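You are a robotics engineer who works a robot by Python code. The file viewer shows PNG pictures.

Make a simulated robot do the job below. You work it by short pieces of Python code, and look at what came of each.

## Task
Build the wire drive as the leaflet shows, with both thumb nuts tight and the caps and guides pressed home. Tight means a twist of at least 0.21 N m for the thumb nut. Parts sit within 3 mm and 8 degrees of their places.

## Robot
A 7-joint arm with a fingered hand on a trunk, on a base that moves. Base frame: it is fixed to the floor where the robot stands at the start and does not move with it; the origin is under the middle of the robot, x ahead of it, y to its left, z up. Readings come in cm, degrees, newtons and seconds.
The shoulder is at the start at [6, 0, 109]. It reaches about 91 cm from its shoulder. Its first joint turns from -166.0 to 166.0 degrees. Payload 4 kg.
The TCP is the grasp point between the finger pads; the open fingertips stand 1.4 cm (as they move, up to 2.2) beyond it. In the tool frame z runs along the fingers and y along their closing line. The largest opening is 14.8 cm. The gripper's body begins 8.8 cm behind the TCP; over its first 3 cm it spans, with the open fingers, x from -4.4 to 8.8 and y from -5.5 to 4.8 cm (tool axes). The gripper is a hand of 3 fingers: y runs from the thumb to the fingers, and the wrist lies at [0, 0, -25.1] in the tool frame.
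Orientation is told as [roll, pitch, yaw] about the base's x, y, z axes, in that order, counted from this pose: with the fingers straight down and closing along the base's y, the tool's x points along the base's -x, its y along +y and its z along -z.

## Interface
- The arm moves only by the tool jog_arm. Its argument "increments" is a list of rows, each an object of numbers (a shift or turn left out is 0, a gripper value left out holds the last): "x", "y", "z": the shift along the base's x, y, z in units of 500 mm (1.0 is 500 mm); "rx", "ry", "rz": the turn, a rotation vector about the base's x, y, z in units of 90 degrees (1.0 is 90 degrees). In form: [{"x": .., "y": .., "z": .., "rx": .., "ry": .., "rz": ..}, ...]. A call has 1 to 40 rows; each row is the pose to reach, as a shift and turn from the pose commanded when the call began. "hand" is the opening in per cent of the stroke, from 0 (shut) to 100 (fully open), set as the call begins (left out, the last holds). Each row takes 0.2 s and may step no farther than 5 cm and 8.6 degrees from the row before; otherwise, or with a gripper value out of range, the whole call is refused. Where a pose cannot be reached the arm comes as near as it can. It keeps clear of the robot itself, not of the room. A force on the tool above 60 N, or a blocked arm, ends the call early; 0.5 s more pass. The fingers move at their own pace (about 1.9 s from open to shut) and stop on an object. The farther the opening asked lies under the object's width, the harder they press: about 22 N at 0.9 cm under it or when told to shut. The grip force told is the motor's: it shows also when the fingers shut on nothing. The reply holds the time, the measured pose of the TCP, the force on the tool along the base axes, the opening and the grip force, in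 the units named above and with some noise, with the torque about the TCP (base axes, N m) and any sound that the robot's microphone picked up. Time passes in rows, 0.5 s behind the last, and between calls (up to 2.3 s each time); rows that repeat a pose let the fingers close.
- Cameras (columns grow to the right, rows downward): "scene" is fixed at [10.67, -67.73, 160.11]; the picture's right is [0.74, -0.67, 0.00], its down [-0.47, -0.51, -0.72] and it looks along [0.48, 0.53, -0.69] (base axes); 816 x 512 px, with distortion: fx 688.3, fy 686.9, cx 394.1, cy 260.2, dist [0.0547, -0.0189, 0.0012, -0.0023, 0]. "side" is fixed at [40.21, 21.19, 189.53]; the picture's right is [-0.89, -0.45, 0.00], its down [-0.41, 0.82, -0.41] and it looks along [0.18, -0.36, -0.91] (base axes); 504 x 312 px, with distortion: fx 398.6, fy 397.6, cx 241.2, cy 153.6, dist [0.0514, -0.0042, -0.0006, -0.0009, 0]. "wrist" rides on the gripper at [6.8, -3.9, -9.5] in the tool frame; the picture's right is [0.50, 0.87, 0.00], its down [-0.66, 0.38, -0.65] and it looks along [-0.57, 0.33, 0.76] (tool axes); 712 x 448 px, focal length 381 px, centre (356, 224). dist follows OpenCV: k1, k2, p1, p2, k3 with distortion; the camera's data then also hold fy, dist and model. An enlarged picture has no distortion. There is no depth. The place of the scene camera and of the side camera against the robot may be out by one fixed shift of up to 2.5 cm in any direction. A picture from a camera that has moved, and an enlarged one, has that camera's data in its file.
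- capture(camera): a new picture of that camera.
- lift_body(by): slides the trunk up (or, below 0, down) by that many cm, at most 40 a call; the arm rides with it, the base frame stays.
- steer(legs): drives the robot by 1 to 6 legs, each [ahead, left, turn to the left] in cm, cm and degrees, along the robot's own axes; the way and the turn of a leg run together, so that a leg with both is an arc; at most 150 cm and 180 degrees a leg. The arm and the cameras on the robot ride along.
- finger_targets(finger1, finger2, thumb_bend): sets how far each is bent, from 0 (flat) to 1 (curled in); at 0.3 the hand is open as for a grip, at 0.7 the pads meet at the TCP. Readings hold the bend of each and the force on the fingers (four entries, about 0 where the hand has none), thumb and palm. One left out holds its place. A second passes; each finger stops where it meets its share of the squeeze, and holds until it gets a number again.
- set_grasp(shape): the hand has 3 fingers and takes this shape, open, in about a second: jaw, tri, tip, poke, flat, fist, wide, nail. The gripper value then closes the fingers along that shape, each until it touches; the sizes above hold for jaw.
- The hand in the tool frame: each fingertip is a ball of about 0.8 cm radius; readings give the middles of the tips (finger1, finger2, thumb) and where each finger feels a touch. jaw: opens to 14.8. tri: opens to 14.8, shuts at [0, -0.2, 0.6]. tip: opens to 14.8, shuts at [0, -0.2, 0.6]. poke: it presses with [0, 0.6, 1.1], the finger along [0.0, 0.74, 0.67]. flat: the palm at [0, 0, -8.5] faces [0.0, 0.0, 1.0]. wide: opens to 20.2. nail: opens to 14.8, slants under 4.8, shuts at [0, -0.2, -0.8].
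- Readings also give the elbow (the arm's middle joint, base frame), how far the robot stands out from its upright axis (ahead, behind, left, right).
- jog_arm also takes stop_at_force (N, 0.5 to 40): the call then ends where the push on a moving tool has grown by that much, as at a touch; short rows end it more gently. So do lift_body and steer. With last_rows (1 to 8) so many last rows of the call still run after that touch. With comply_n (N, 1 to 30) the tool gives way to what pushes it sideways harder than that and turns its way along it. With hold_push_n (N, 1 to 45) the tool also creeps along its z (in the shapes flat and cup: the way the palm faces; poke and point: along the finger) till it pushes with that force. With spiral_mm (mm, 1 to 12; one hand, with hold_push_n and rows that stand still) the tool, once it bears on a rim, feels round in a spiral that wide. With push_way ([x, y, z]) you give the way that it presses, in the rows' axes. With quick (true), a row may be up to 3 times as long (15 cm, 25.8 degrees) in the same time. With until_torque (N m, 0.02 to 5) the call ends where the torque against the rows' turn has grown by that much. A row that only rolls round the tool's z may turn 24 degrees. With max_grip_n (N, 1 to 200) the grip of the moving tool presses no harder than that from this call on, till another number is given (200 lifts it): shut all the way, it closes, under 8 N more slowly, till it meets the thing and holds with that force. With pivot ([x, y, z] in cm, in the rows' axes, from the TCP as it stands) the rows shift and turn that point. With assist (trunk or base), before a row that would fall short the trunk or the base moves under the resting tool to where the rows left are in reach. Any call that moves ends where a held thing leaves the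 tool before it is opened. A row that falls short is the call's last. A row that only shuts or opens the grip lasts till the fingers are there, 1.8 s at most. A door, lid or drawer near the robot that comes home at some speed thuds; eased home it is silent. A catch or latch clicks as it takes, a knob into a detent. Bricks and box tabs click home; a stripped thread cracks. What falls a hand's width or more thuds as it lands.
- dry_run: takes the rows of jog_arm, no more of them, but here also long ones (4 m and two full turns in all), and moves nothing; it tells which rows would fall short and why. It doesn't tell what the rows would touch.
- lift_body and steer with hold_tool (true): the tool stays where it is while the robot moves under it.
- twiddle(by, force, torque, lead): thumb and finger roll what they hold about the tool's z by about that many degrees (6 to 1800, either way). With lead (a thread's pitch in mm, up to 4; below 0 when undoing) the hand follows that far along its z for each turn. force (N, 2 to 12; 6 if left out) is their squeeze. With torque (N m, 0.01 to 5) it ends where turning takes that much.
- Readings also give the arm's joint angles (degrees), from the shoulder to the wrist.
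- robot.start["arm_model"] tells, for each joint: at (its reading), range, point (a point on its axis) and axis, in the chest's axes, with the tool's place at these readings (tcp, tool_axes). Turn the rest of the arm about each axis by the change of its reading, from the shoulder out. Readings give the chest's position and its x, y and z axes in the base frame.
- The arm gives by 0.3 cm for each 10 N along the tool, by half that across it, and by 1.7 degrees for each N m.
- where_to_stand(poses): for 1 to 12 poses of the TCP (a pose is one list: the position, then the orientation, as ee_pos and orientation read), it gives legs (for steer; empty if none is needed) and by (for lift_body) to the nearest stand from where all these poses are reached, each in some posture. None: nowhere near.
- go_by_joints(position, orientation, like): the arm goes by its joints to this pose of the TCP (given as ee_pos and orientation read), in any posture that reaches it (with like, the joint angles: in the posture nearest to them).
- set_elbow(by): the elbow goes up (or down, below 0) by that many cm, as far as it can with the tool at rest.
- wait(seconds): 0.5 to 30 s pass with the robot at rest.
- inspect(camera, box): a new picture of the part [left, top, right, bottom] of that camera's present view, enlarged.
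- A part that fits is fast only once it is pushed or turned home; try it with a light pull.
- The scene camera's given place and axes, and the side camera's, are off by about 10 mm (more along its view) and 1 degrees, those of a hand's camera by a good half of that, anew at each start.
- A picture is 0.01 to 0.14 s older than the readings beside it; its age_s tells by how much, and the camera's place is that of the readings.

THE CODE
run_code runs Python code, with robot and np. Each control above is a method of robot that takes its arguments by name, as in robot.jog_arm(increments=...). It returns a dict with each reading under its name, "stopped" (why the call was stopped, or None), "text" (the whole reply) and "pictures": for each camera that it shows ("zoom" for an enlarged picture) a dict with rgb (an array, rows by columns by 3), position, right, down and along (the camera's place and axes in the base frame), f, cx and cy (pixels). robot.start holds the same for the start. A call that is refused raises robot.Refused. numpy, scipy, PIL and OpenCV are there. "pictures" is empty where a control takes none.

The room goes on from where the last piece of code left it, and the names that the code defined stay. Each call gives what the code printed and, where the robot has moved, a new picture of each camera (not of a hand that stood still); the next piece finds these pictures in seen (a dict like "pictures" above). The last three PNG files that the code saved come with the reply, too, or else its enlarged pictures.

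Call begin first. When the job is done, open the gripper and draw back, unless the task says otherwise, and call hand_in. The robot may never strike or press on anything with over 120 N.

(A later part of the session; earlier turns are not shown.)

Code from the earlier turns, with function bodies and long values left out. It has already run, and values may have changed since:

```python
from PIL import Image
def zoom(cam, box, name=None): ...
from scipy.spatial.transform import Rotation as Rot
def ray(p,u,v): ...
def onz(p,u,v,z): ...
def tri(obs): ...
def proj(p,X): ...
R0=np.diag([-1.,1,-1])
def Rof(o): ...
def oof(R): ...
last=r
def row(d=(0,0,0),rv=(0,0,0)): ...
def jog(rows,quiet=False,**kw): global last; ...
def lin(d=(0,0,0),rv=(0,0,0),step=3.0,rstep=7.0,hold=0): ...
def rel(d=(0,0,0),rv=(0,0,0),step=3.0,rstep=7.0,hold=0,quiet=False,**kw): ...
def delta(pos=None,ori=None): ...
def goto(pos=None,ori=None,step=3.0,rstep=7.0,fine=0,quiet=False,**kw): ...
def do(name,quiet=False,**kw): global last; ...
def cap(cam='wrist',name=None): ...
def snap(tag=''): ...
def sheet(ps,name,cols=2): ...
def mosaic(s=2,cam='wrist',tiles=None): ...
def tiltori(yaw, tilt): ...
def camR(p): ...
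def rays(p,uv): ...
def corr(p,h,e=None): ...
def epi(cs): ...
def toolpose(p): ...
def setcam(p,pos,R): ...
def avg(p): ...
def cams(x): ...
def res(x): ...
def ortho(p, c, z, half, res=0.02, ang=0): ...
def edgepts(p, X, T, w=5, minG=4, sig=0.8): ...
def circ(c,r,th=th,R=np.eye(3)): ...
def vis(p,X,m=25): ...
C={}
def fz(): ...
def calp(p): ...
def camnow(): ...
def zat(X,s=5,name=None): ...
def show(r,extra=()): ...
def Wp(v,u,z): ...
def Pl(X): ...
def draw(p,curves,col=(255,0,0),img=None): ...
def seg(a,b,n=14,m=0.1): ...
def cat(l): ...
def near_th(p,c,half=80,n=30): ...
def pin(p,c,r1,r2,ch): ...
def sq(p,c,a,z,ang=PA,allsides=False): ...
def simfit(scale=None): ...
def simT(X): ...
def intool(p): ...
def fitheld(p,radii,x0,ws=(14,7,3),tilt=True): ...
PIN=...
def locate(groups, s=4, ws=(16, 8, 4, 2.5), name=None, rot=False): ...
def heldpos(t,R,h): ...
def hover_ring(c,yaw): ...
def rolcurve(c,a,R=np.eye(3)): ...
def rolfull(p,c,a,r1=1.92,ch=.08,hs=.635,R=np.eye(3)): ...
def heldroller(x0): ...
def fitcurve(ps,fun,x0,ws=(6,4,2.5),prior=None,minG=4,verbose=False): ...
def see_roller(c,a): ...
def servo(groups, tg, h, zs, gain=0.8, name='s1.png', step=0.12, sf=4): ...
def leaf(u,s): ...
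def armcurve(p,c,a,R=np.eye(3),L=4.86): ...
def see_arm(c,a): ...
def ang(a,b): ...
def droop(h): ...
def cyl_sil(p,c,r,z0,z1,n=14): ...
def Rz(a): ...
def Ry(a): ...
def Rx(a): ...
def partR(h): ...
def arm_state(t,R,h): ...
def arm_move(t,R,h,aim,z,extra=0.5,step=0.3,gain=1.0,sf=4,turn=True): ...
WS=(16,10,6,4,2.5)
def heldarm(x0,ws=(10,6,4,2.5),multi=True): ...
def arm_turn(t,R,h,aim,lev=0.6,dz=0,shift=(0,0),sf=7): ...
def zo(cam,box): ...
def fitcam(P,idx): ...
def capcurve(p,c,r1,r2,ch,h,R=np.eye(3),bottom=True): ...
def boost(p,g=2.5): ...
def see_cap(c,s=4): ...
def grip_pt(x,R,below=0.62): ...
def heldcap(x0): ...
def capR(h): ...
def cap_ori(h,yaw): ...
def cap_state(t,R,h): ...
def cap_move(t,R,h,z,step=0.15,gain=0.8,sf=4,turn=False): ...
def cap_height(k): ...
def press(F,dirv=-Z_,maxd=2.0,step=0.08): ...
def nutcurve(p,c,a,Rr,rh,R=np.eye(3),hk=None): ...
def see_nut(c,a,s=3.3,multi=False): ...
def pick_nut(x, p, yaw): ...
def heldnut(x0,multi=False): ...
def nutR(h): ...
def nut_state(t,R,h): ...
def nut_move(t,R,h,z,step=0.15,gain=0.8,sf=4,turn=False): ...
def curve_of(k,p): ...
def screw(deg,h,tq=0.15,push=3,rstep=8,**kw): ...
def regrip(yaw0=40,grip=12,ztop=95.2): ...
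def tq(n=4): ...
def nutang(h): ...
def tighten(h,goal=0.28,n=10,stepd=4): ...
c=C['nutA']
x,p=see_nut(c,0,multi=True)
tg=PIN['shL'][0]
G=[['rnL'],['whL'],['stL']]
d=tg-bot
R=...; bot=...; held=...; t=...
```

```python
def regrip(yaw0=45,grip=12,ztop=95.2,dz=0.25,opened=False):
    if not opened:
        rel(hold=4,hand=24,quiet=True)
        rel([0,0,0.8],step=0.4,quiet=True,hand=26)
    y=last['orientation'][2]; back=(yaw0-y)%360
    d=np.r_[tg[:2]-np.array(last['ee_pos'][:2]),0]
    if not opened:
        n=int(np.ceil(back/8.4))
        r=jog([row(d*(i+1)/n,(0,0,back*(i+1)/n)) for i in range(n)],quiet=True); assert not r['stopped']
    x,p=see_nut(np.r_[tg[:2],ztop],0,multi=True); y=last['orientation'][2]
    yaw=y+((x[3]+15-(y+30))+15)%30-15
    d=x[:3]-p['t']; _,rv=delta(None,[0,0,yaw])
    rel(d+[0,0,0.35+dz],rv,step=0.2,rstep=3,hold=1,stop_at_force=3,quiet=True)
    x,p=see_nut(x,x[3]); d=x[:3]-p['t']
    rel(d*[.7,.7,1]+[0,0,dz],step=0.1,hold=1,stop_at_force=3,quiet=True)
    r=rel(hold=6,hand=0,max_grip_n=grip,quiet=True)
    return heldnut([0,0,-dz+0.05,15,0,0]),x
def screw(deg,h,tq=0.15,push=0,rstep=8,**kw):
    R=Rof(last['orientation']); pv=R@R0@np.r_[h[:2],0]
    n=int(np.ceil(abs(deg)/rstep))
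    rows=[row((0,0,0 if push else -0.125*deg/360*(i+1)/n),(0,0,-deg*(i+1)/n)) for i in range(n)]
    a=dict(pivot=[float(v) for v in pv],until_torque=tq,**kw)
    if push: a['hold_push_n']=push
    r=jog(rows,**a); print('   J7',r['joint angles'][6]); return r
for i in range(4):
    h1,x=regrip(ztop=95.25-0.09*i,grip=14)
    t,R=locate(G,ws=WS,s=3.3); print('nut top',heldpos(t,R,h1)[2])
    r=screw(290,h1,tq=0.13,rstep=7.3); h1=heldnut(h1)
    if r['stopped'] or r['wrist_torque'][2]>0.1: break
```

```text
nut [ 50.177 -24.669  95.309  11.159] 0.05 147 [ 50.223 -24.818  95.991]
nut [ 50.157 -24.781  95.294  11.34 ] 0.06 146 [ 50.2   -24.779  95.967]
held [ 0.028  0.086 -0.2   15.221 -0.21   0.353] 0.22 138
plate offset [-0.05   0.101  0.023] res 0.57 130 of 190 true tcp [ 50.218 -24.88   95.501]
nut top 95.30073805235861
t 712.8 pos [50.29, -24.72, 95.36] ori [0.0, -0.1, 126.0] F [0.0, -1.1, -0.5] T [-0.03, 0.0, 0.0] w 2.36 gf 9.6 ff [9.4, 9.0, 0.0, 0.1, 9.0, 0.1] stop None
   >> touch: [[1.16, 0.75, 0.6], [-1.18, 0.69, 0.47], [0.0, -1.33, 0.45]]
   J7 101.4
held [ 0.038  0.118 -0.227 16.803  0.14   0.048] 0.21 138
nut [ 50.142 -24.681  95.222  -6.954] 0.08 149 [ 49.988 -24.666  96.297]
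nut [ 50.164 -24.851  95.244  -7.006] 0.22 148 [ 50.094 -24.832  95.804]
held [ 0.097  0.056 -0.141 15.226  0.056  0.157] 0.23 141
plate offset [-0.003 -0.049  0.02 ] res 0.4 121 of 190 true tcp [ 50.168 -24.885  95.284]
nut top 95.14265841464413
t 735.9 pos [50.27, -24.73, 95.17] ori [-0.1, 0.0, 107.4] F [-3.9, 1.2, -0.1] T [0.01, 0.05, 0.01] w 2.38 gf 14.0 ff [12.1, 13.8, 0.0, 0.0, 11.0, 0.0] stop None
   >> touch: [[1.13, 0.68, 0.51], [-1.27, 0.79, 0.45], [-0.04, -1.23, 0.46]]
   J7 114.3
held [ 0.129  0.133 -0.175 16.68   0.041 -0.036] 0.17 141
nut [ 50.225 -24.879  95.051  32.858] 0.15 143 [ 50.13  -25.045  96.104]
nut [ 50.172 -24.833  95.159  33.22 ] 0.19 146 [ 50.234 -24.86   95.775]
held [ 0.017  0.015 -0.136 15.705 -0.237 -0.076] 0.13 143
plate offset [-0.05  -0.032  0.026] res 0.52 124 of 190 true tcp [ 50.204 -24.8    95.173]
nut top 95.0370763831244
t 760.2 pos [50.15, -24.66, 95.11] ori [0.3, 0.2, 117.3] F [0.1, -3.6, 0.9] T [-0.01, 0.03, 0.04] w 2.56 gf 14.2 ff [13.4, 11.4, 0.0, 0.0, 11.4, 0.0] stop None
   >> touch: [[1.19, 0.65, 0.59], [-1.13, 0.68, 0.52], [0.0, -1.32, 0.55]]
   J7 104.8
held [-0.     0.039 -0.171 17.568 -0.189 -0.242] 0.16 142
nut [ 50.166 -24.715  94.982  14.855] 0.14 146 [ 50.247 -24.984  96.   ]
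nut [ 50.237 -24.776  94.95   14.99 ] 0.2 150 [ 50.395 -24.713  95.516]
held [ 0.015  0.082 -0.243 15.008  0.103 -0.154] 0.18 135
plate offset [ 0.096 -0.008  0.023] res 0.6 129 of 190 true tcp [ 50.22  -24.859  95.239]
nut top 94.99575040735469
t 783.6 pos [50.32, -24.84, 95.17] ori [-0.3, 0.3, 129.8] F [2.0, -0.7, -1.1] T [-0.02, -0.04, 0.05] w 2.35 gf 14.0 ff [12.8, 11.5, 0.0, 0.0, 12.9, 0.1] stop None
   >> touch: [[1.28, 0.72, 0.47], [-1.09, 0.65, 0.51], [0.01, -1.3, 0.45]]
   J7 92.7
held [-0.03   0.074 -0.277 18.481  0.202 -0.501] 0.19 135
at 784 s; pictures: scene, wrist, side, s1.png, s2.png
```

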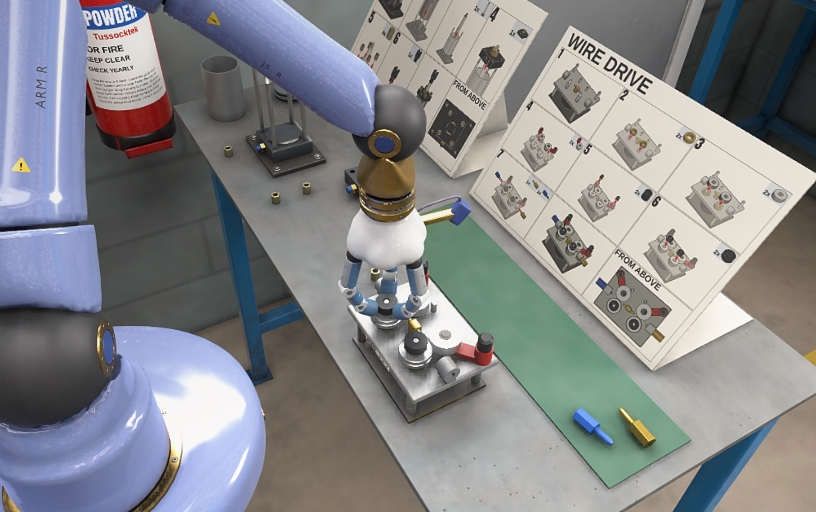

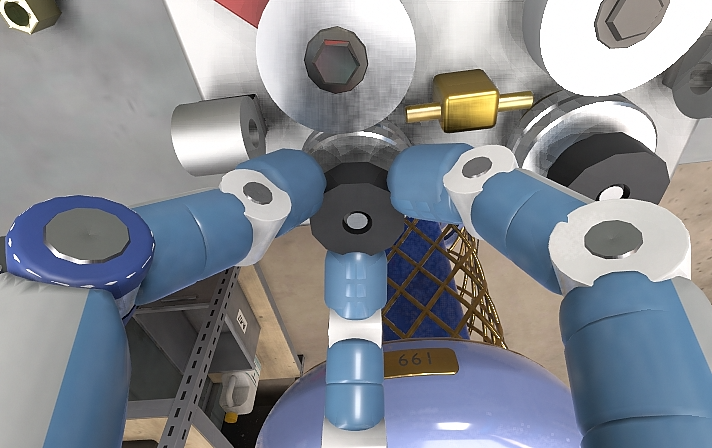

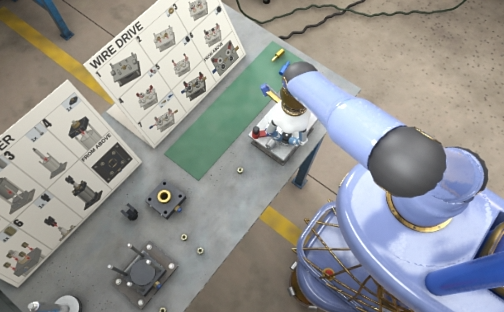

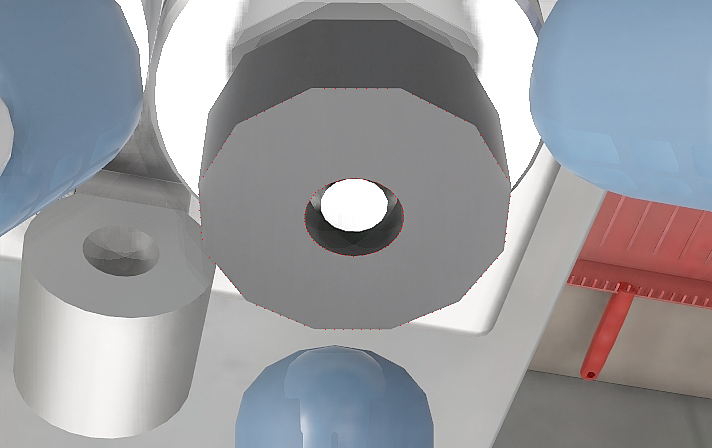

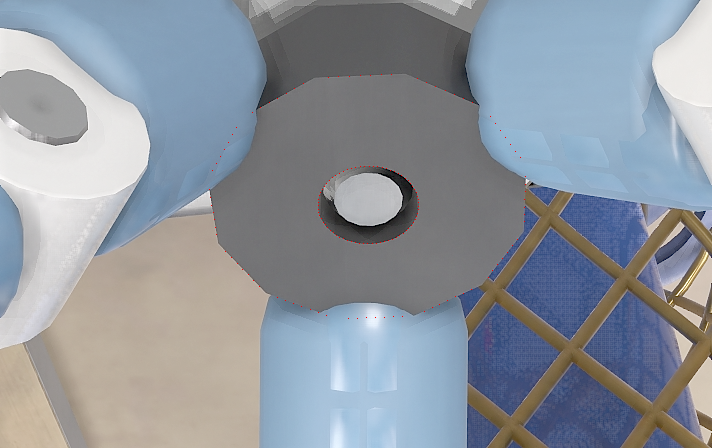

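```python
h1,x=regrip(yaw0=0,ztop=94.9,grip=20,dz=0.17)
print('T',tq())
r=screw(12,h1,tq=0.2,rstep=2); h1=heldnut(h1); print('T',tq())
h1=tighten(h1,goal=0.285,n=16,stepd=6)
print('T',tq(8))
```

```text
nut [ 50.203 -24.813  94.878  28.441] 0.18 147 [ 49.998 -24.707  95.94 ]
nut [ 50.196 -24.732  94.791  28.506] 0.21 148 [ 50.28  -24.811  95.285]
held [ 0.005 -0.013 -0.124 14.864  0.078  0.062] 0.18 140
T -0.005
t 801.0 pos [50.33, -24.82, 94.92] ori [0.1, -0.1, 1.5] F [1.1, -2.5, -2.0] T [-0.05, -0.02, 0.13] w 2.18 gf 20.0 ff [18.2, 18.4, 0.0, 0.0, 19.6, 0.0] stop None
   >> touch: [[1.24, 0.66, 0.55], [-1.12, 0.7, 0.54], [-0.01, -1.38, 0.42]]
   J7 -104.2
held [-0.01  -0.026 -0.127 18.217  0.101  0.164] 0.21 138
T 0.095
t 804.1 pos [50.3, -24.82, 94.93] ori [-0.2, 0.0, -4.4] F [3.2, 0.3, -2.6] T [0.01, -0.03, 0.09] w 2.19 gf 19.8 ff [16.7, 20.1, 0.0, 0.0, 18.3, 0.0] stop None
   >> touch: [[1.18, 0.72, 0.65], [-1.07, 0.61, 0.58], [-0.01, -1.4, 0.46]]
   J7 -99.0
held [ 0.015 -0.027 -0.139 17.025  0.114  0.005] 0.16 138
   T 0.09 0.095 nut angle 12.6
t 806.3 pos [50.32, -24.81, 94.93] ori [-0.1, -0.1, -10.5] F [1.5, -2.0, -3.2] T [-0.03, 0.01, 0.15] w 2.19 gf 20.1 ff [16.8, 18.6, 0.0, 0.1, 19.7, 0.0] stop None
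   >> touch: [[1.19, 0.62, 0.6], [-1.07, 0.63, 0.55], [0.05, -1.41, 0.6]]
   J7 -93.3
held [ 0.01  -0.047 -0.141 17.394  0.147  0.034] 0.18 143
   T 0.15 0.12 nut angle 6.9
t 808.6 pos [50.34, -24.83, 94.92] ori [0.0, -0.2, -16.1] F [0.6, -0.2, -1.8] T [0.01, -0.04, 0.09] w 2.19 gf 19.7 ff [18.3, 18.2, 0.0, 0.1, 18.7, 0.0] stop None
   >> touch: [[1.18, 0.73, 0.63], [-1.12, 0.61, 0.64], [-0.03, -1.41, 0.47]]
   J7 -89.0
held [-0.011 -0.041 -0.134 18.351  0.094  0.126] 0.17 137
   T 0.09 0.145 nut angle 2.3
t 810.6 pos [50.33, -24.85, 94.93] ori [-0.1, 0.0, -22.3] F [-0.6, -0.5, -2.8] T [0.02, -0.02, 0.16] w 2.23 gf 20.7 ff [19.0, 18.9, 0.0, 0.1, 18.5, 0.1] stop None
   >> touch: [[1.15, 0.7, 0.63], [-1.07, 0.66, 0.64], [-0.01, -1.39, 0.48]]
   J7 -83.5
held [-0.005 -0.016 -0.144 18.459  0.087 -0.027] 0.05 140
   T 0.16 0.155 nut angle -3.9
t 813.1 pos [50.34, -24.84, 94.92] ori [-0.2, -0.1, -28.2] F [-0.9, -0.1, 0.5] T [0.02, 0.03, 0.16] w 2.21 gf 20.6 ff [18.3, 18.6, 0.0, 0.1, 19.0, 0.1] stop None
   >> touch: [[1.15, 0.77, 0.56], [-1.05, 0.66, 0.59], [-0.02, -1.39, 0.56]]
   J7 -78.1
held [ 0.002 -0.041 -0.136 18.484  0.172 -0.044] 0.06 143
   T 0.16 0.175 nut angle -9.7
t 815.1 pos [50.19, -24.79, 95.09] ori [0.0, 0.1, -34.1] F [-2.2, -2.3, -0.7] T [-0.05, 0.01, 0.16] w 2.22 gf 20.2 ff [17.8, 17.6, 0.1, 0.0, 19.6, 0.0] stop None
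   >> touch: [[1.09, 0.7, 0.6], [-1.09, 0.64, 0.54], [-0.05, -1.38, 0.48]]
   J7 -73.0
held [-0.004 -0.065 -0.142 19.235  0.152 -0.007] 0.18 143
   T 0.16 0.18 nut angle -15.1
t 817.2 pos [50.19, -24.8, 95.1] ori [0.0, 0.1, -40.1] F [-1.2, -1.2, -1.8] T [-0.04, 0.01, 0.2] w 2.22 gf 20.0 ff [18.1, 17.8, 0.0, 0.0, 19.4, 0.0] stop None
   >> touch: [[1.2, 0.68, 0.61], [-1.16, 0.59, 0.52], [-0.01, -1.35, 0.45]]
   J7 -67.6
held [-0.004 -0.061 -0.16  19.857  0.074 -0.102] 0.19 139
   T 0.2 0.21 nut angle -20.2
t 819.4 pos [50.19, -24.81, 95.11] ori [-0.2, 0.2, -46.2] F [-1.7, -1.0, -1.6] T [-0.02, 0.01, 0.24] w 2.2 gf 20.1 ff [18.0, 18.0, 0.0, 0.0, 19.6, 0.1] stop None
   >> touch: [[1.21, 0.7, 0.48], [-1.08, 0.6, 0.58], [0.0, -1.38, 0.55]]
   J7 -62.0
held [-0.008 -0.059 -0.162 20.635  0.239 -0.078] 0.18 143
   T 0.24 0.21 nut angle -25.6
t 821.7 pos [50.19, -24.82, 95.13] ori [0.0, 0.2, -52.1] F [-1.6, -0.8, -4.1] T [0.03, 0.0, 0.23] w 2.2 gf 19.8 ff [17.9, 17.9, 0.0, 0.1, 19.5, 0.0] stop None
   >> touch: [[1.19, 0.76, 0.56], [-1.13, 0.61, 0.58], [0.04, -1.39, 0.52]]
   J7 -56.9
held [-0.007 -0.059 -0.187 21.144  0.093 -0.056] 0.21 142
   T 0.23 0.245 nut angle -31.0
t 824.0 pos [50.19, -24.83, 95.1] ori [-0.3, 0.2, -57.9] F [-0.4, -0.3, -0.7] T [-0.02, -0.01, 0.28] w 2.2 gf 20.1 ff [18.7, 18.7, 0.0, 0.0, 19.8, 0.1] stop None
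   >> touch: [[1.21, 0.72, 0.55], [-1.12, 0.6, 0.59], [0.04, -1.42, 0.51]]
   J7 -51.6
held [-0.007 -0.057 -0.161 21.583  0.15  -0.16 ] 0.18 142
   T 0.28 0.285 nut angle -36.3
t 826.3 pos [50.18, -24.83, 95.11] ori [-0.1, -0.2, -64.2] F [-1.7, -0.8, -0.1] T [-0.01, 0.0, 0.26] w 2.2 gf 19.5 ff [18.6, 18.4, 0.0, 0.0, 20.1, 0.1] stop None
   >> touch: [[1.25, 0.69, 0.62], [-1.19, 0.62, 0.61], [0.15, -1.41, 0.52]]
   J7 -46.7
held [ 0.    -0.058 -0.163 22.193  0.109  0.337] 0.09 136
   T 0.26 0.31 nut angle -42.0
T 0.29
at 831 s; pictures: scene, wrist, side, s1.png, s2.png
```

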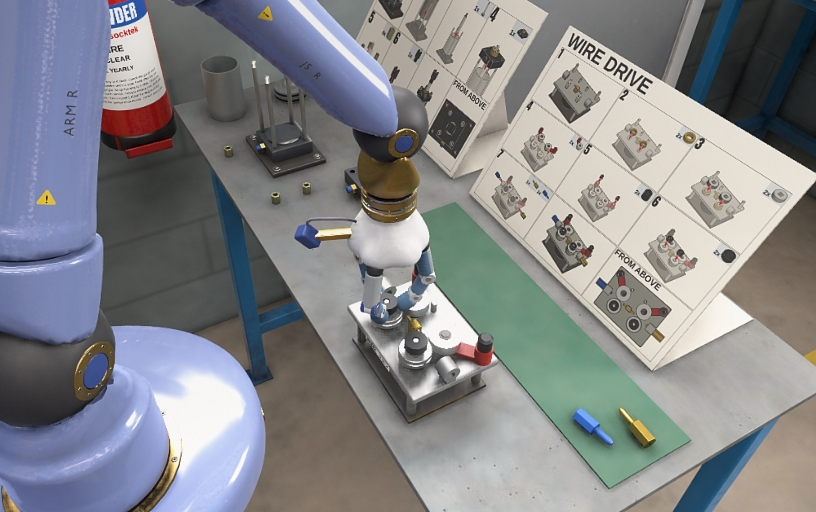

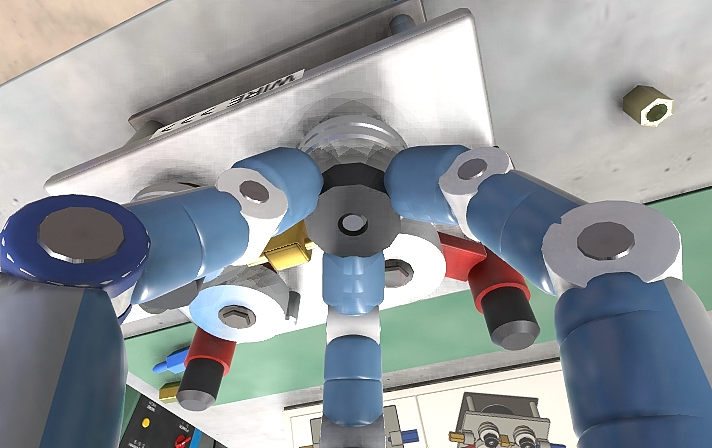

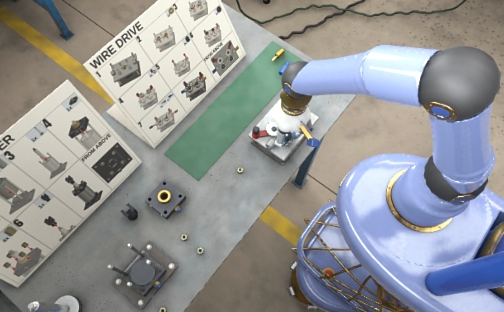

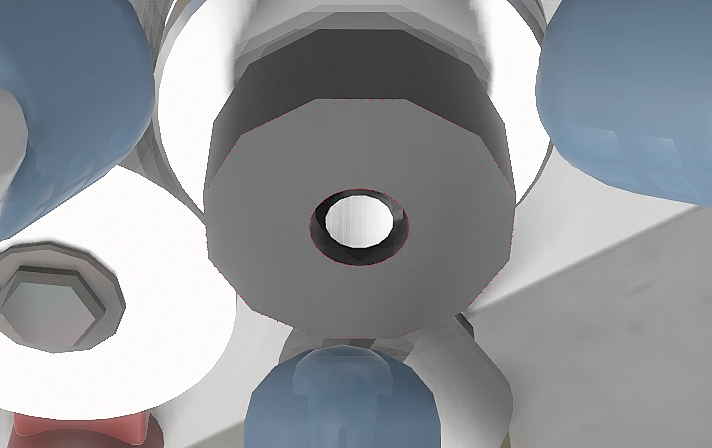

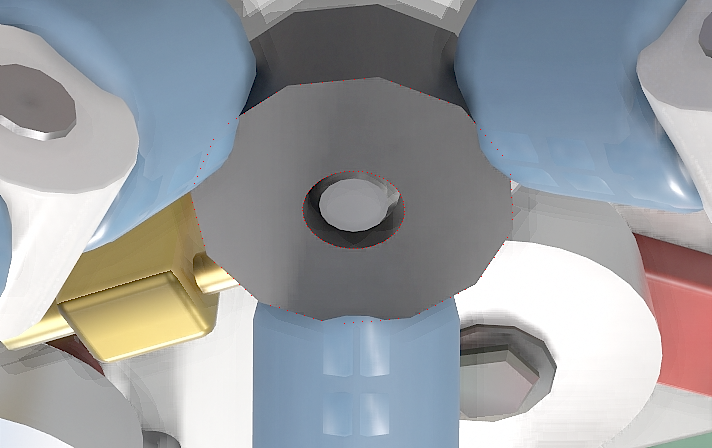

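```python
rel(hold=5,hand=24)
rel([0,0,6],step=1,stop_at_force=4,hand=26)
goto(Wp(-1,0,101),[0,0,-42.3],hand=60,quiet=True)
for k,a in (('shR',2.4),('shL',18)):
    x,p=see_nut(np.r_[PIN[k][0][:2],94.92],a,s=5); print(k,Pl(x),x[3]%30)
GV=[]
goto(Wp(14,-20,101),[0,0,-12.3],quiet=True)
goto(Wp(17,-21,93),[0,0,-12.3],step=1.5,stop_at_force=3,hand=70)
for c in (Wp(15.7,-19,86),Wp(20.5,-21,86)): GV.append(zat(c,3))
goto(Wp(19,-19,93),[0,0,-100],step=1.5,stop_at_force=3)
for c in (Wp(15.7,-19,86),Wp(20.5,-21,86)): GV.append(zat(c,3))
sheet(GV,'s1.png')
```

```text
t 834.4 pos [50.24, -24.73, 95.14] ori [-0.1, -0.1, -64.6] F [-0.12, -0.08, -0.85] T [0.02, -0.05, 0.02] w 3.72 gf 0.0 ff [0.1, 0.0, 0.0, 0.0, 0.0, 0.1] stop None
t 837.1 pos [50.22, -24.84, 101.12] ori [-0.1, -0.1, -64.6] F [-1.0, 0.2, -0.2] T [0.0, -0.04, 0.02] w 3.92 gf 0.1 ff [0.1, 0.0, 0.0, 0.0, 0.0, 0.0] stop None
nut [ 48.722 -31.682  94.865   1.143] 0.16 150 [ 48.483 -28.062 101.178]
shR [ 0.023 -3.518 94.865] 1.1426908506761937
nut [ 50.216 -24.802  94.857  18.607] 0.05 153 [ 48.483 -28.062 101.178]
shL [ 0.021  3.522 94.857] 18.606991831405555
t 844.5 pos [61.45, -52.22, 93.07] ori [0.2, -0.1, -12.4] F [0.4, -0.2, 1.1] T [0.03, -0.02, -0.02] w 10.03 gf 0.0 ff [0.0, 0.0, 0.1, 0.1, 0.1, 0.0] stop None
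t 847.5 pos [64.02, -50.97, 92.88] ori [-0.2, -0.1, -100.1] F [-0.3, -0.2, 0.6] T [0.03, -0.02, -0.03] w 10.03 gf 0.0 ff [0.1, 0.0, 0.1, 0.1, 0.0, 0.0] stop None
at 848 s; pictures: scene, wrist, side, s1.png
```

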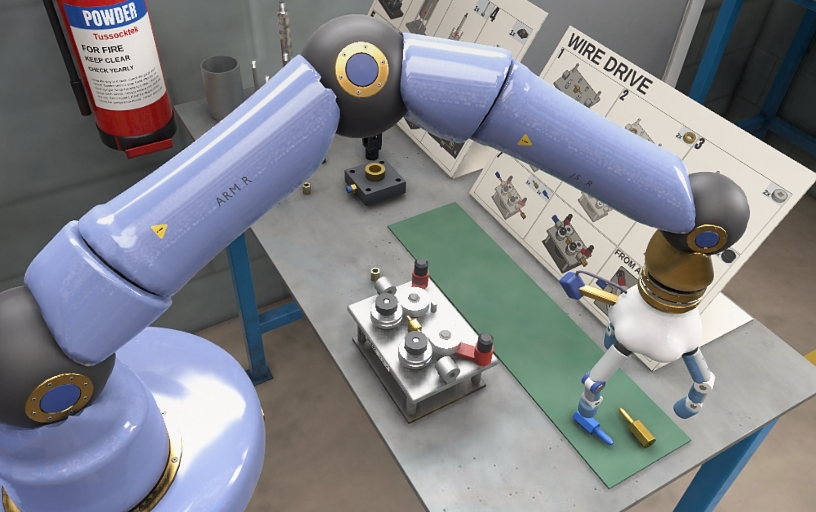

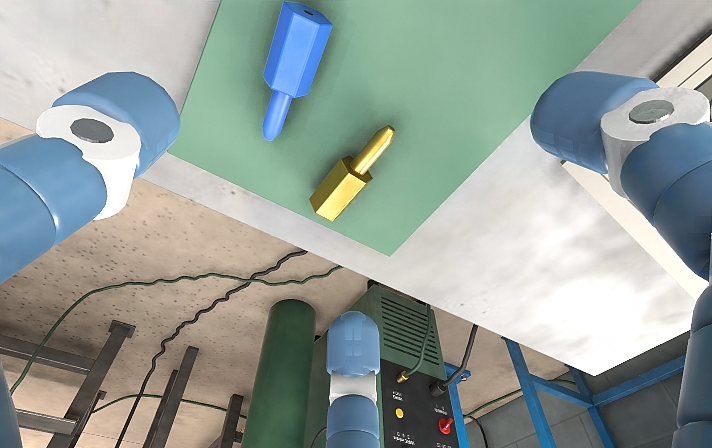

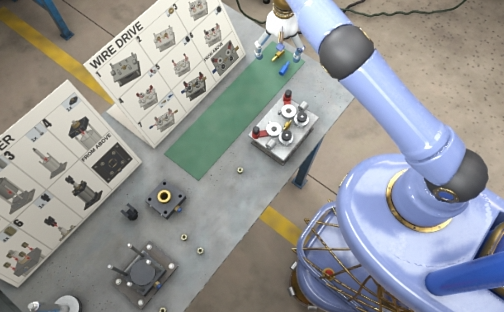

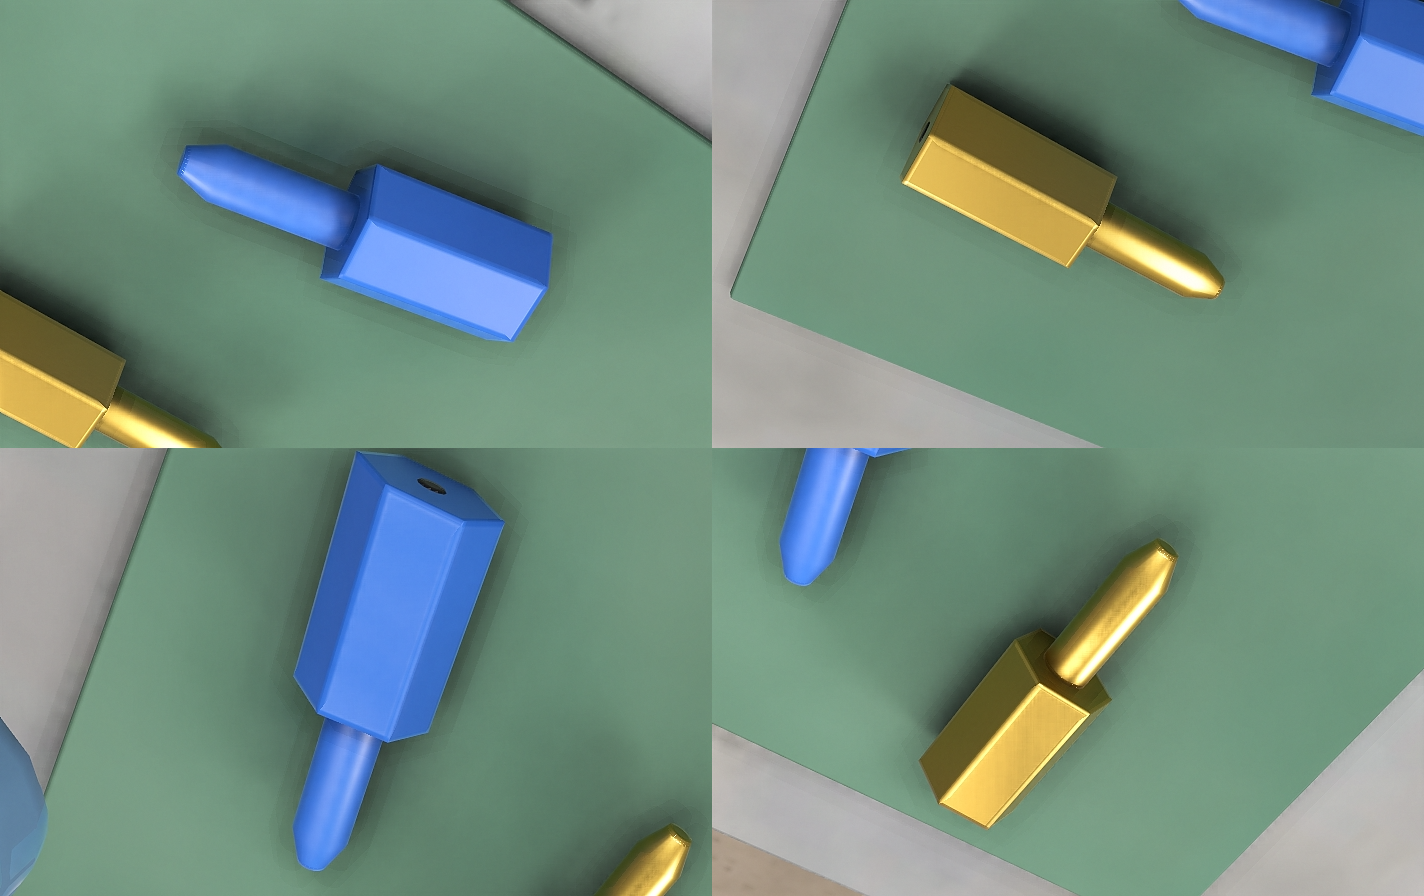

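```python
sheet(GV,'gv.png')
for g in GV: print(g['position'],g['t'],g['ori'],g['f'])
m=calp(mosaic(2)); Image.fromarray(m['rgb']).save('m.png')
```

```text
[ 54.732 -54.447 101.212] [ 61.48  -52.263  93.087] [  0.2  -0.1 -12.4] 1145.4
[ 54.732 -54.447 101.212] [ 61.48  -52.263  93.087] [  0.2  -0.1 -12.4] 1145.4
[ 61.594 -44.276 101.079] [ 64.006 -50.927  92.939] [  -0.2   -0.1 -100.1] 1145.4
[ 61.594 -44.276 101.079] [ 64.006 -50.927  92.939] [  -0.2   -0.1 -100.1] 1145.4
at 848 s; pictures: gv.png, m.png
```

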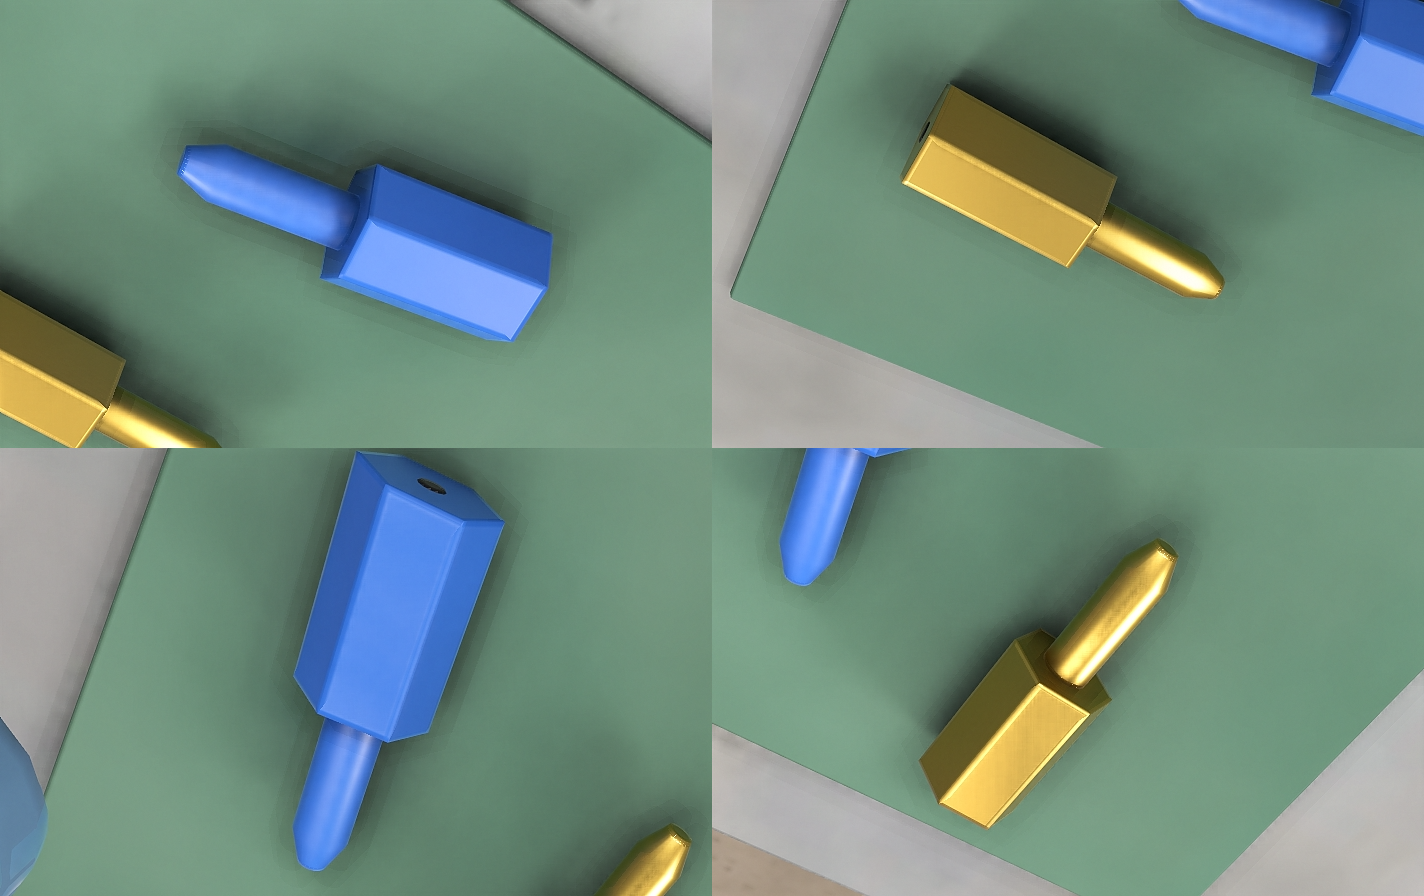

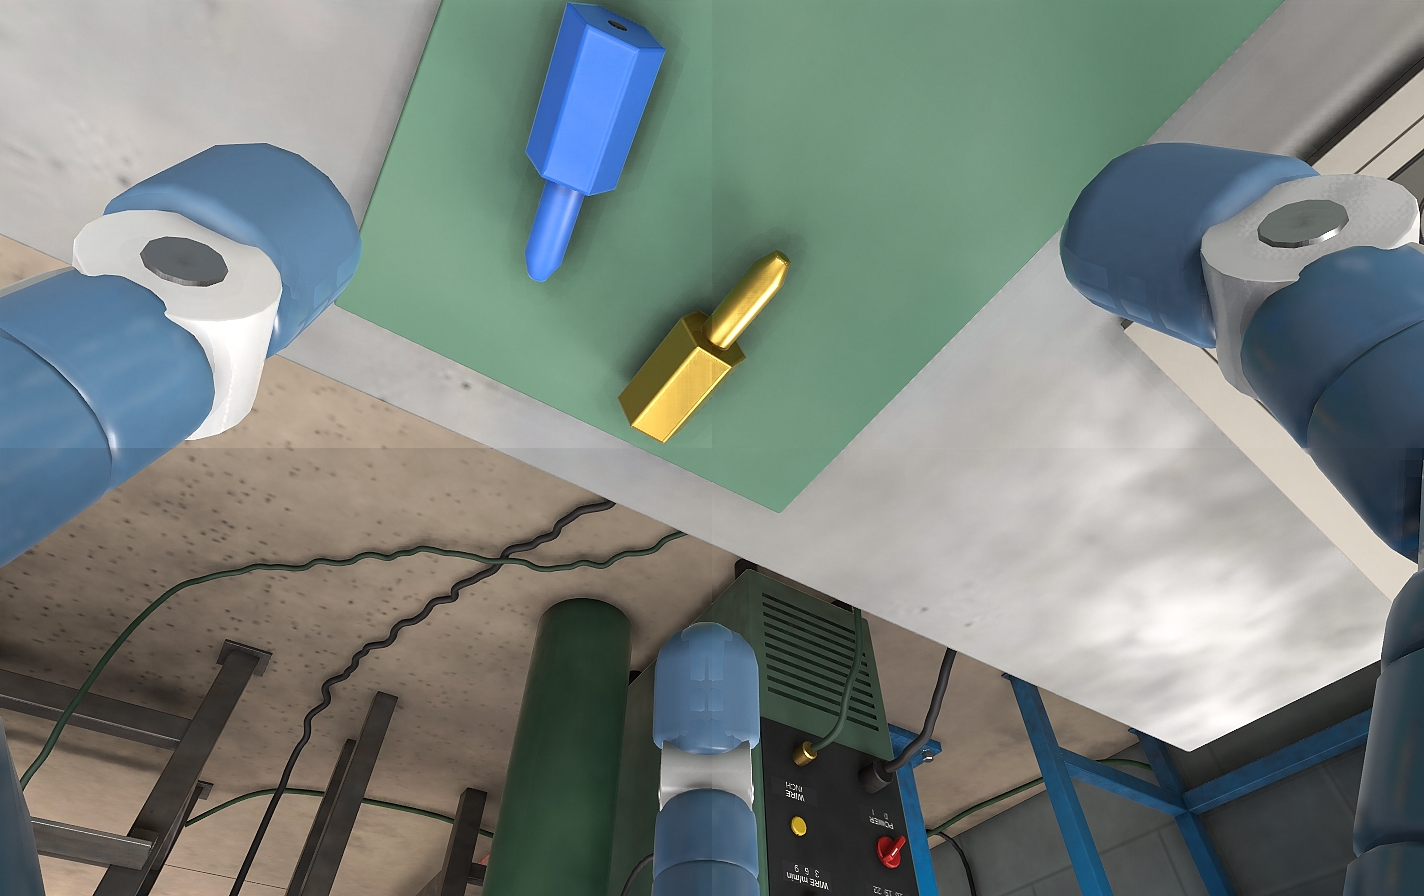

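```python
GD=dict(R=0.92,L=2.85,rp=0.4,Lp=2.5)
def gframe(az,el=0,roll=0):
    # columns: axis (pin direction), side, up
    return Rot.from_euler('ZYX',[az,-el,roll],degrees=True).as_matrix()
def gcurve(c,Rg,p,D=None,hide=None):
    D=D or GD
    a=Rg[:,0]; out=[]; cam=np.array(p['position'])
    ang=np.radians(np.arange(6)*60.)
    P=[c+D['R']*(np.cos(t)*Rg[:,1]+np.sin(t)*Rg[:,2]) for t in ang]
    N=[np.cos(t+np.pi/6)*Rg[:,1]+np.sin(t+np.pi/6)*Rg[:,2] for t in ang]
    vis=[(cam-P[i])@N[i]>0 for i in range(6)]
    fv=(cam-c)@a>0; rv=(cam-(c-a*D['L']))@a<0
    for i in range(6):
        if vis[i] or vis[i-1]: out.append(seg(P[i],P[i]-a*D['L'],n=20))
        if vis[i]: out.append(seg(P[i],P[(i+1)%6],n=7,m=.2)); out.append(seg(P[i]-a*D['L'],P[(i+1)%6]-a*D['L'],n=7,m=.2))
    # pin silhouette
    d=cam-c; d=d-(d@a)*a; dn=np.linalg.norm(d); d/=dn; s=np.cross(a,d); k=D['rp']/dn
    for sg in (1,-1):
        o=c+D['rp']*(k*d+sg*np.sqrt(1-k*k)*s); out.append(seg(o+a*0.5,o+a*(D['Lp']-0.65),n=16,m=0))
    return cat(out)
p0,p1,p2,p3=GV
B={'tf1':[(p0,371,220),(p2,317,264)],'tf2':[(p0,338,279),(p2,387,293)],'tr1':[(p0,546,286),(p2,386,36)],'tr2':[(p0,512,341),(p2,465,72)],'sf':[(p0,378,165),(p2,294,225)],'sr':[(p0,551,234),(p2,357,4)],'tip':[(p0,183,161),(p2,318,416)]}
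Y={'tf1':[(p1,388,225),(p3,329,236)],'tf2':[(p1,356,267),(p3,378,266)],'tr1':[(p1,221,137),(p3,230,353)],'tr2':[(p1,191,182),(p3,277,379)],'tip':[(p1,508,291),(p3,454,99)]}
TB={};TY={}
for k,o in B.items(): X,e=tri(o); TB[k]=X; print('B',k,X,Pl(X),e)
for k,o in Y.items(): X,e=tri(o); TY[k]=X; print('Y',k,X,Pl(X),e)
GP={}
ims=[]
for nm,T,ps in (('blue',TB,[p0,p2]),('brass',TY,[p1,p3])):
    f=(T['tf1']+T['tf2'])/2; r=(T['tr1']+T['tr2'])/2; az=np.degrees(np.arctan2(*(f-r)[1::-1]))
    x0=[f[0],f[1],f[2]-0.8,az,0.92,2.85,0.4]
    fun=lambda x,p: gcurve(x[:3],gframe(x[3]),p,dict(R=x[4],L=x[5],rp=x[6],Lp=2.5))
    x,e,n=fitcurve(ps,fun,x0,ws=(10,6,4,3)); print(nm,x,e,n,Pl(x[:3]),'tip len',(T['tip']-x[:3])@gframe(x[3])[:,0]); GP[nm]=x
    ims+= [draw(p,[fun(x,p)[0]]) for p in ps]
sheet(ims,'gf.png')
```

```text
B tf1 [ 60.369 -50.34   86.918] [ 15.368 -19.276  86.918] [0.07, 0.07]
B tf2 [ 61.293 -50.414  86.9  ] [ 16.287 -19.152  86.9  ] [0.06, 0.06]
B tr1 [ 60.544 -47.61   86.819] [ 14.959 -16.571  86.819] [0.07, 0.07]
B tr2 [ 61.47  -47.648  86.828] [ 15.872 -16.412  86.828] [0.07, 0.07]
B sf [ 59.925 -50.315  86.077] [ 14.929 -19.346  86.077] [0.06, 0.06]
B sr [ 60.097 -47.585  86.068] [ 14.517 -16.642  86.068] [0.07, 0.07]
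B tip [ 60.752 -52.868  86.041] [ 16.279 -21.665  86.041] [0.11, 0.11]
Y tf1 [ 64.405 -52.875  86.842] [ 19.85  -20.896  86.842] [0.1, 0.1]
Y tf2 [ 65.288 -53.134  86.837] [ 20.768 -20.962  86.837] [0.07, 0.07]
Y tr1 [ 63.69  -55.503  86.821] [ 19.71  -23.616  86.821] [0.08, 0.08]
Y tr2 [ 64.574 -55.792  86.786] [ 20.635 -23.71   86.786] [0.07, 0.07]
Y tip [ 65.454 -50.572  86.172] [ 20.386 -18.423  86.172] [0.06, 0.06]
code97:20: RuntimeWarning: invalid value encountered in sqrt
  o=c+D['rp']*(k*d+sg*np.sqrt(1-k*k)*s); out.append(seg(o+a*0.5,o+a*(D['Lp']-0.65),n=16,m=0))
blue [ 60.879 -50.578  85.772 -93.433   0.941   3.139   0.404] 0.24 261 [ 15.917 -19.4    85.772] tip len 2.2935661060491657
brass [ 65.026 -53.407  85.442  74.974   0.96    2.463   0.375] 0.4 229 [ 20.57  -21.284  85.442] tip len 2.8488833769697286
at 848 s; pictures: gf.png
```

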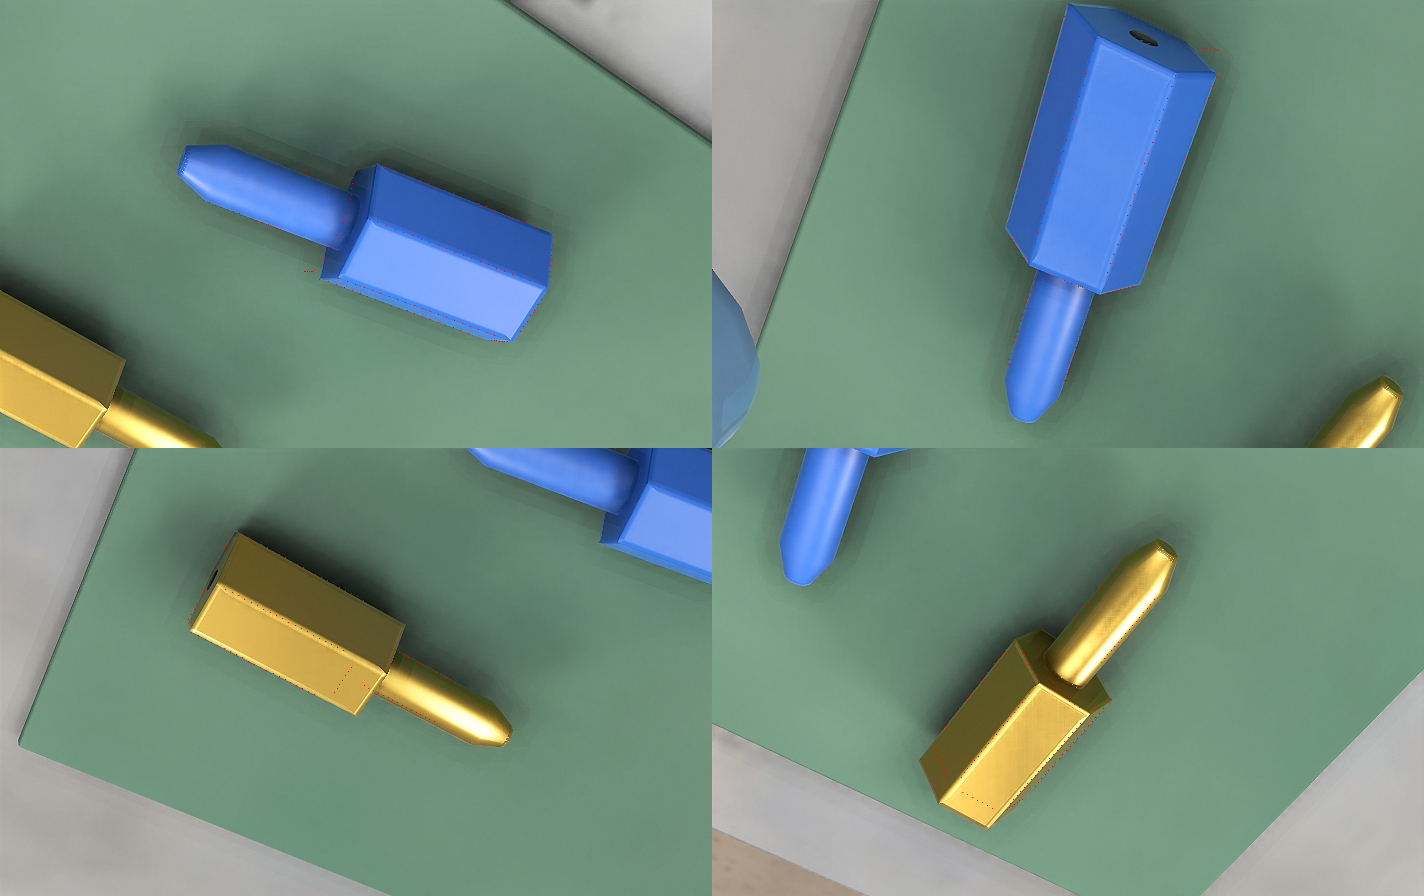

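```python
ZG=86.05
ims=[]
for nm,T,ps in (('blue',TB,[p0,p2]),('brass',TY,[p1,p3])):
    f=(T['tf1']+T['tf2'])/2; r=(T['tr1']+T['tr2'])/2; az=np.degrees(np.arctan2(*(f-r)[1::-1])); xs=[]
    for p in ps:
        x0=[f[0],f[1],az,0.93,2.78,0.4]
        fun=lambda x,p: gcurve(np.array([x[0],x[1],ZG]),gframe(x[2]),p,dict(R=x[3],L=x[4],rp=x[5],Lp=2.5))
        x,e,n=fitcurve([p],fun,x0,ws=(9,6,4,3),prior=[.1,.1,2,.02,.03,.02]); print(nm,x,e,n); xs.append(x); ims.append(draw(p,[fun(x,p)[0]]))
    GP[nm]=np.mean(xs,0)
sheet(ims,'gf.png')
GD=dict(R=0.93,L=2.8,rp=0.4,Lp=2.5)
x=GP['brass']; a=gframe(x[2])[:,0]; c=np.array([x[0],x[1],ZG]); YS=1.8
tg=c-a*YS; print(tg,x[2]-90)
goto([tg[0],tg[1],92.0],[0,0,x[2]-90],hand=30)
r=rel(hold=3,hand=30); print(r['fingertips'],r['bend'])
```

```text
blue [ 60.787 -50.349 -93.467   0.921   2.788   0.394] 0.2 131
blue [ 60.892 -50.459 -93.404   0.927   2.798   0.4  ] 0.22 154
Traceback (most recent call last):
  File "code98", line 9, in <module>
    x,e,n=fitcurve([p],fun,x0,ws=(9,6,4,3),prior=[.1,.1,2,.02,.03,.02]); print(nm,x,e,n); xs.append(x); ims.append(draw(p,[fun(x,p)[0]]))
          ~~~~~~~~^^^^^^^^^^^^^^^^^^^^^^^^^^^^^^^^^^^^^^^^^^^^^^^^^^^^^
  File "code39", line 13, in fitcurve
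    s=least_squares(rs,x,loss='cauchy',f_scale=fs); x=s.x
  File "code39", line 10, in rs
    r=[((proj(p,fun(x,p)[0])-q)*n).sum(1)[ok] for p,q,n,ok in obs]
         ~~~~~~~~~~~~~~~~~~~^~
ValueError: operands could not be broadcast together with shapes (154,2) (120,2)
at 848 s; pictures: none, as the robot has not moved
```

```python
def gcurve(c,Rg,p,D=None,ref=None,pin=True):
    D=D or GD
    a=Rg[:,0]; out=[]; cam=np.array(p['position']); c0,R0g=ref if ref is not None else (c,Rg)
    ang=np.radians(np.arange(6)*60.)
    P=[c+D['R']*(np.cos(t)*Rg[:,1]+np.sin(t)*Rg[:,2]) for t in ang]
    N=[np.cos(t+np.pi/6)*R0g[:,1]+np.sin(t+np.pi/6)*R0g[:,2] for t in ang]
    vis=[(cam-c0)@N[i]-0.8>0 for i in range(6)]
    for i in range(6):
        if vis[i] or vis[i-1]: out.append(seg(P[i],P[i]-a*D['L'],n=20))
        if vis[i]: out.append(seg(P[i],P[(i+1)%6],n=7,m=.2)); out.append(seg(P[i]-a*D['L'],P[(i+1)%6]-a*D['L'],n=7,m=.2))
    if pin:
        d=cam-c; d=d-(d@a)*a; dn=np.linalg.norm(d); d/=dn; s=np.cross(a,d); k=min(D['rp']/dn,.9)
        for sg in (1,-1):
            o=c+D['rp']*(k*d+sg*np.sqrt(1-k*k)*s); out.append(seg(o+a*0.5,o+a*(D['Lp']-0.65),n=16,m=0))
    return cat(out)
ims=[]
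for nm,T,ps in (('blue',TB,[p0,p2]),('brass',TY,[p1,p3])):
    f=(T['tf1']+T['tf2'])/2; r=(T['tr1']+T['tr2'])/2; az=np.degrees(np.arctan2(*(f-r)[1::-1])); xs=[]
    for p in ps:
        x0=[f[0],f[1],az,0.93,2.78,0.4]; ref=(np.array([f[0],f[1],ZG]),gframe(az))
        fun=lambda x,p: gcurve(np.array([x[0],x[1],ZG]),gframe(x[2]),p,dict(R=x[3],L=x[4],rp=x[5],Lp=2.5),ref)
        x,e,n=fitcurve([p],fun,x0,ws=(9,6,4,3),prior=[.1,.1,2,.02,.03,.02]); print(nm,x,e,n); xs.append(x); ims.append(draw(p,[fun(x,p)[0]]))
    GP[nm]=np.mean(xs,0)
sheet(ims,'gf.png')
GD=dict(R=0.924,L=2.8,rp=0.4,Lp=2.5)
x=GP['brass']; a=gframe(x[2])[:,0]; c=np.array([x[0],x[1],ZG]); YS=1.8
tg=c-a*YS; print(tg,x[2]-90)
goto([tg[0],tg[1],92.0],[0,0,x[2]-90],hand=30)
r=rel(hold=3,hand=30); print(r['fingertips'],r['bend'])
```

```text
blue [ 60.787 -50.349 -93.467   0.921   2.788   0.394] 0.2 131
blue [ 60.892 -50.459 -93.404   0.927   2.798   0.4  ] 0.22 154
brass [ 64.771 -52.973  74.464   0.918   2.766   0.389] 0.37 109
brass [ 64.891 -53.049  75.009   0.925   2.753   0.358] 0.35 152
[ 64.357 -54.747  86.05 ] -15.26391794696218
t 850.7 pos [64.4, -54.69, 92.09] ori [0.1, 0.3, -15.3] F [0.2, -0.5, -0.3] T [0.04, 0.01, -0.02] w 4.46 gf 0.0 ff [0.0, 0.0, 0.0, 0.0, 0.1, 0.0] stop None
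t 851.6 pos [64.39, -54.69, 92.09] ori [0.1, 0.3, -15.4] F [0.09, 0.02, 0.15] T [0.03, 0.01, -0.03] w 4.46 gf 0.1 ff [0.0, 0.0, 0.1, 0.1, 0.0, 0.1] stop None
[[2.56, 1.45, 0.64], [-2.53, 1.48, 0.59], [-0.01, -2.97, 0.62]] [0.58, 0.58, 0.57]
at 852 s; pictures: scene, wrist, side, gf.png
```

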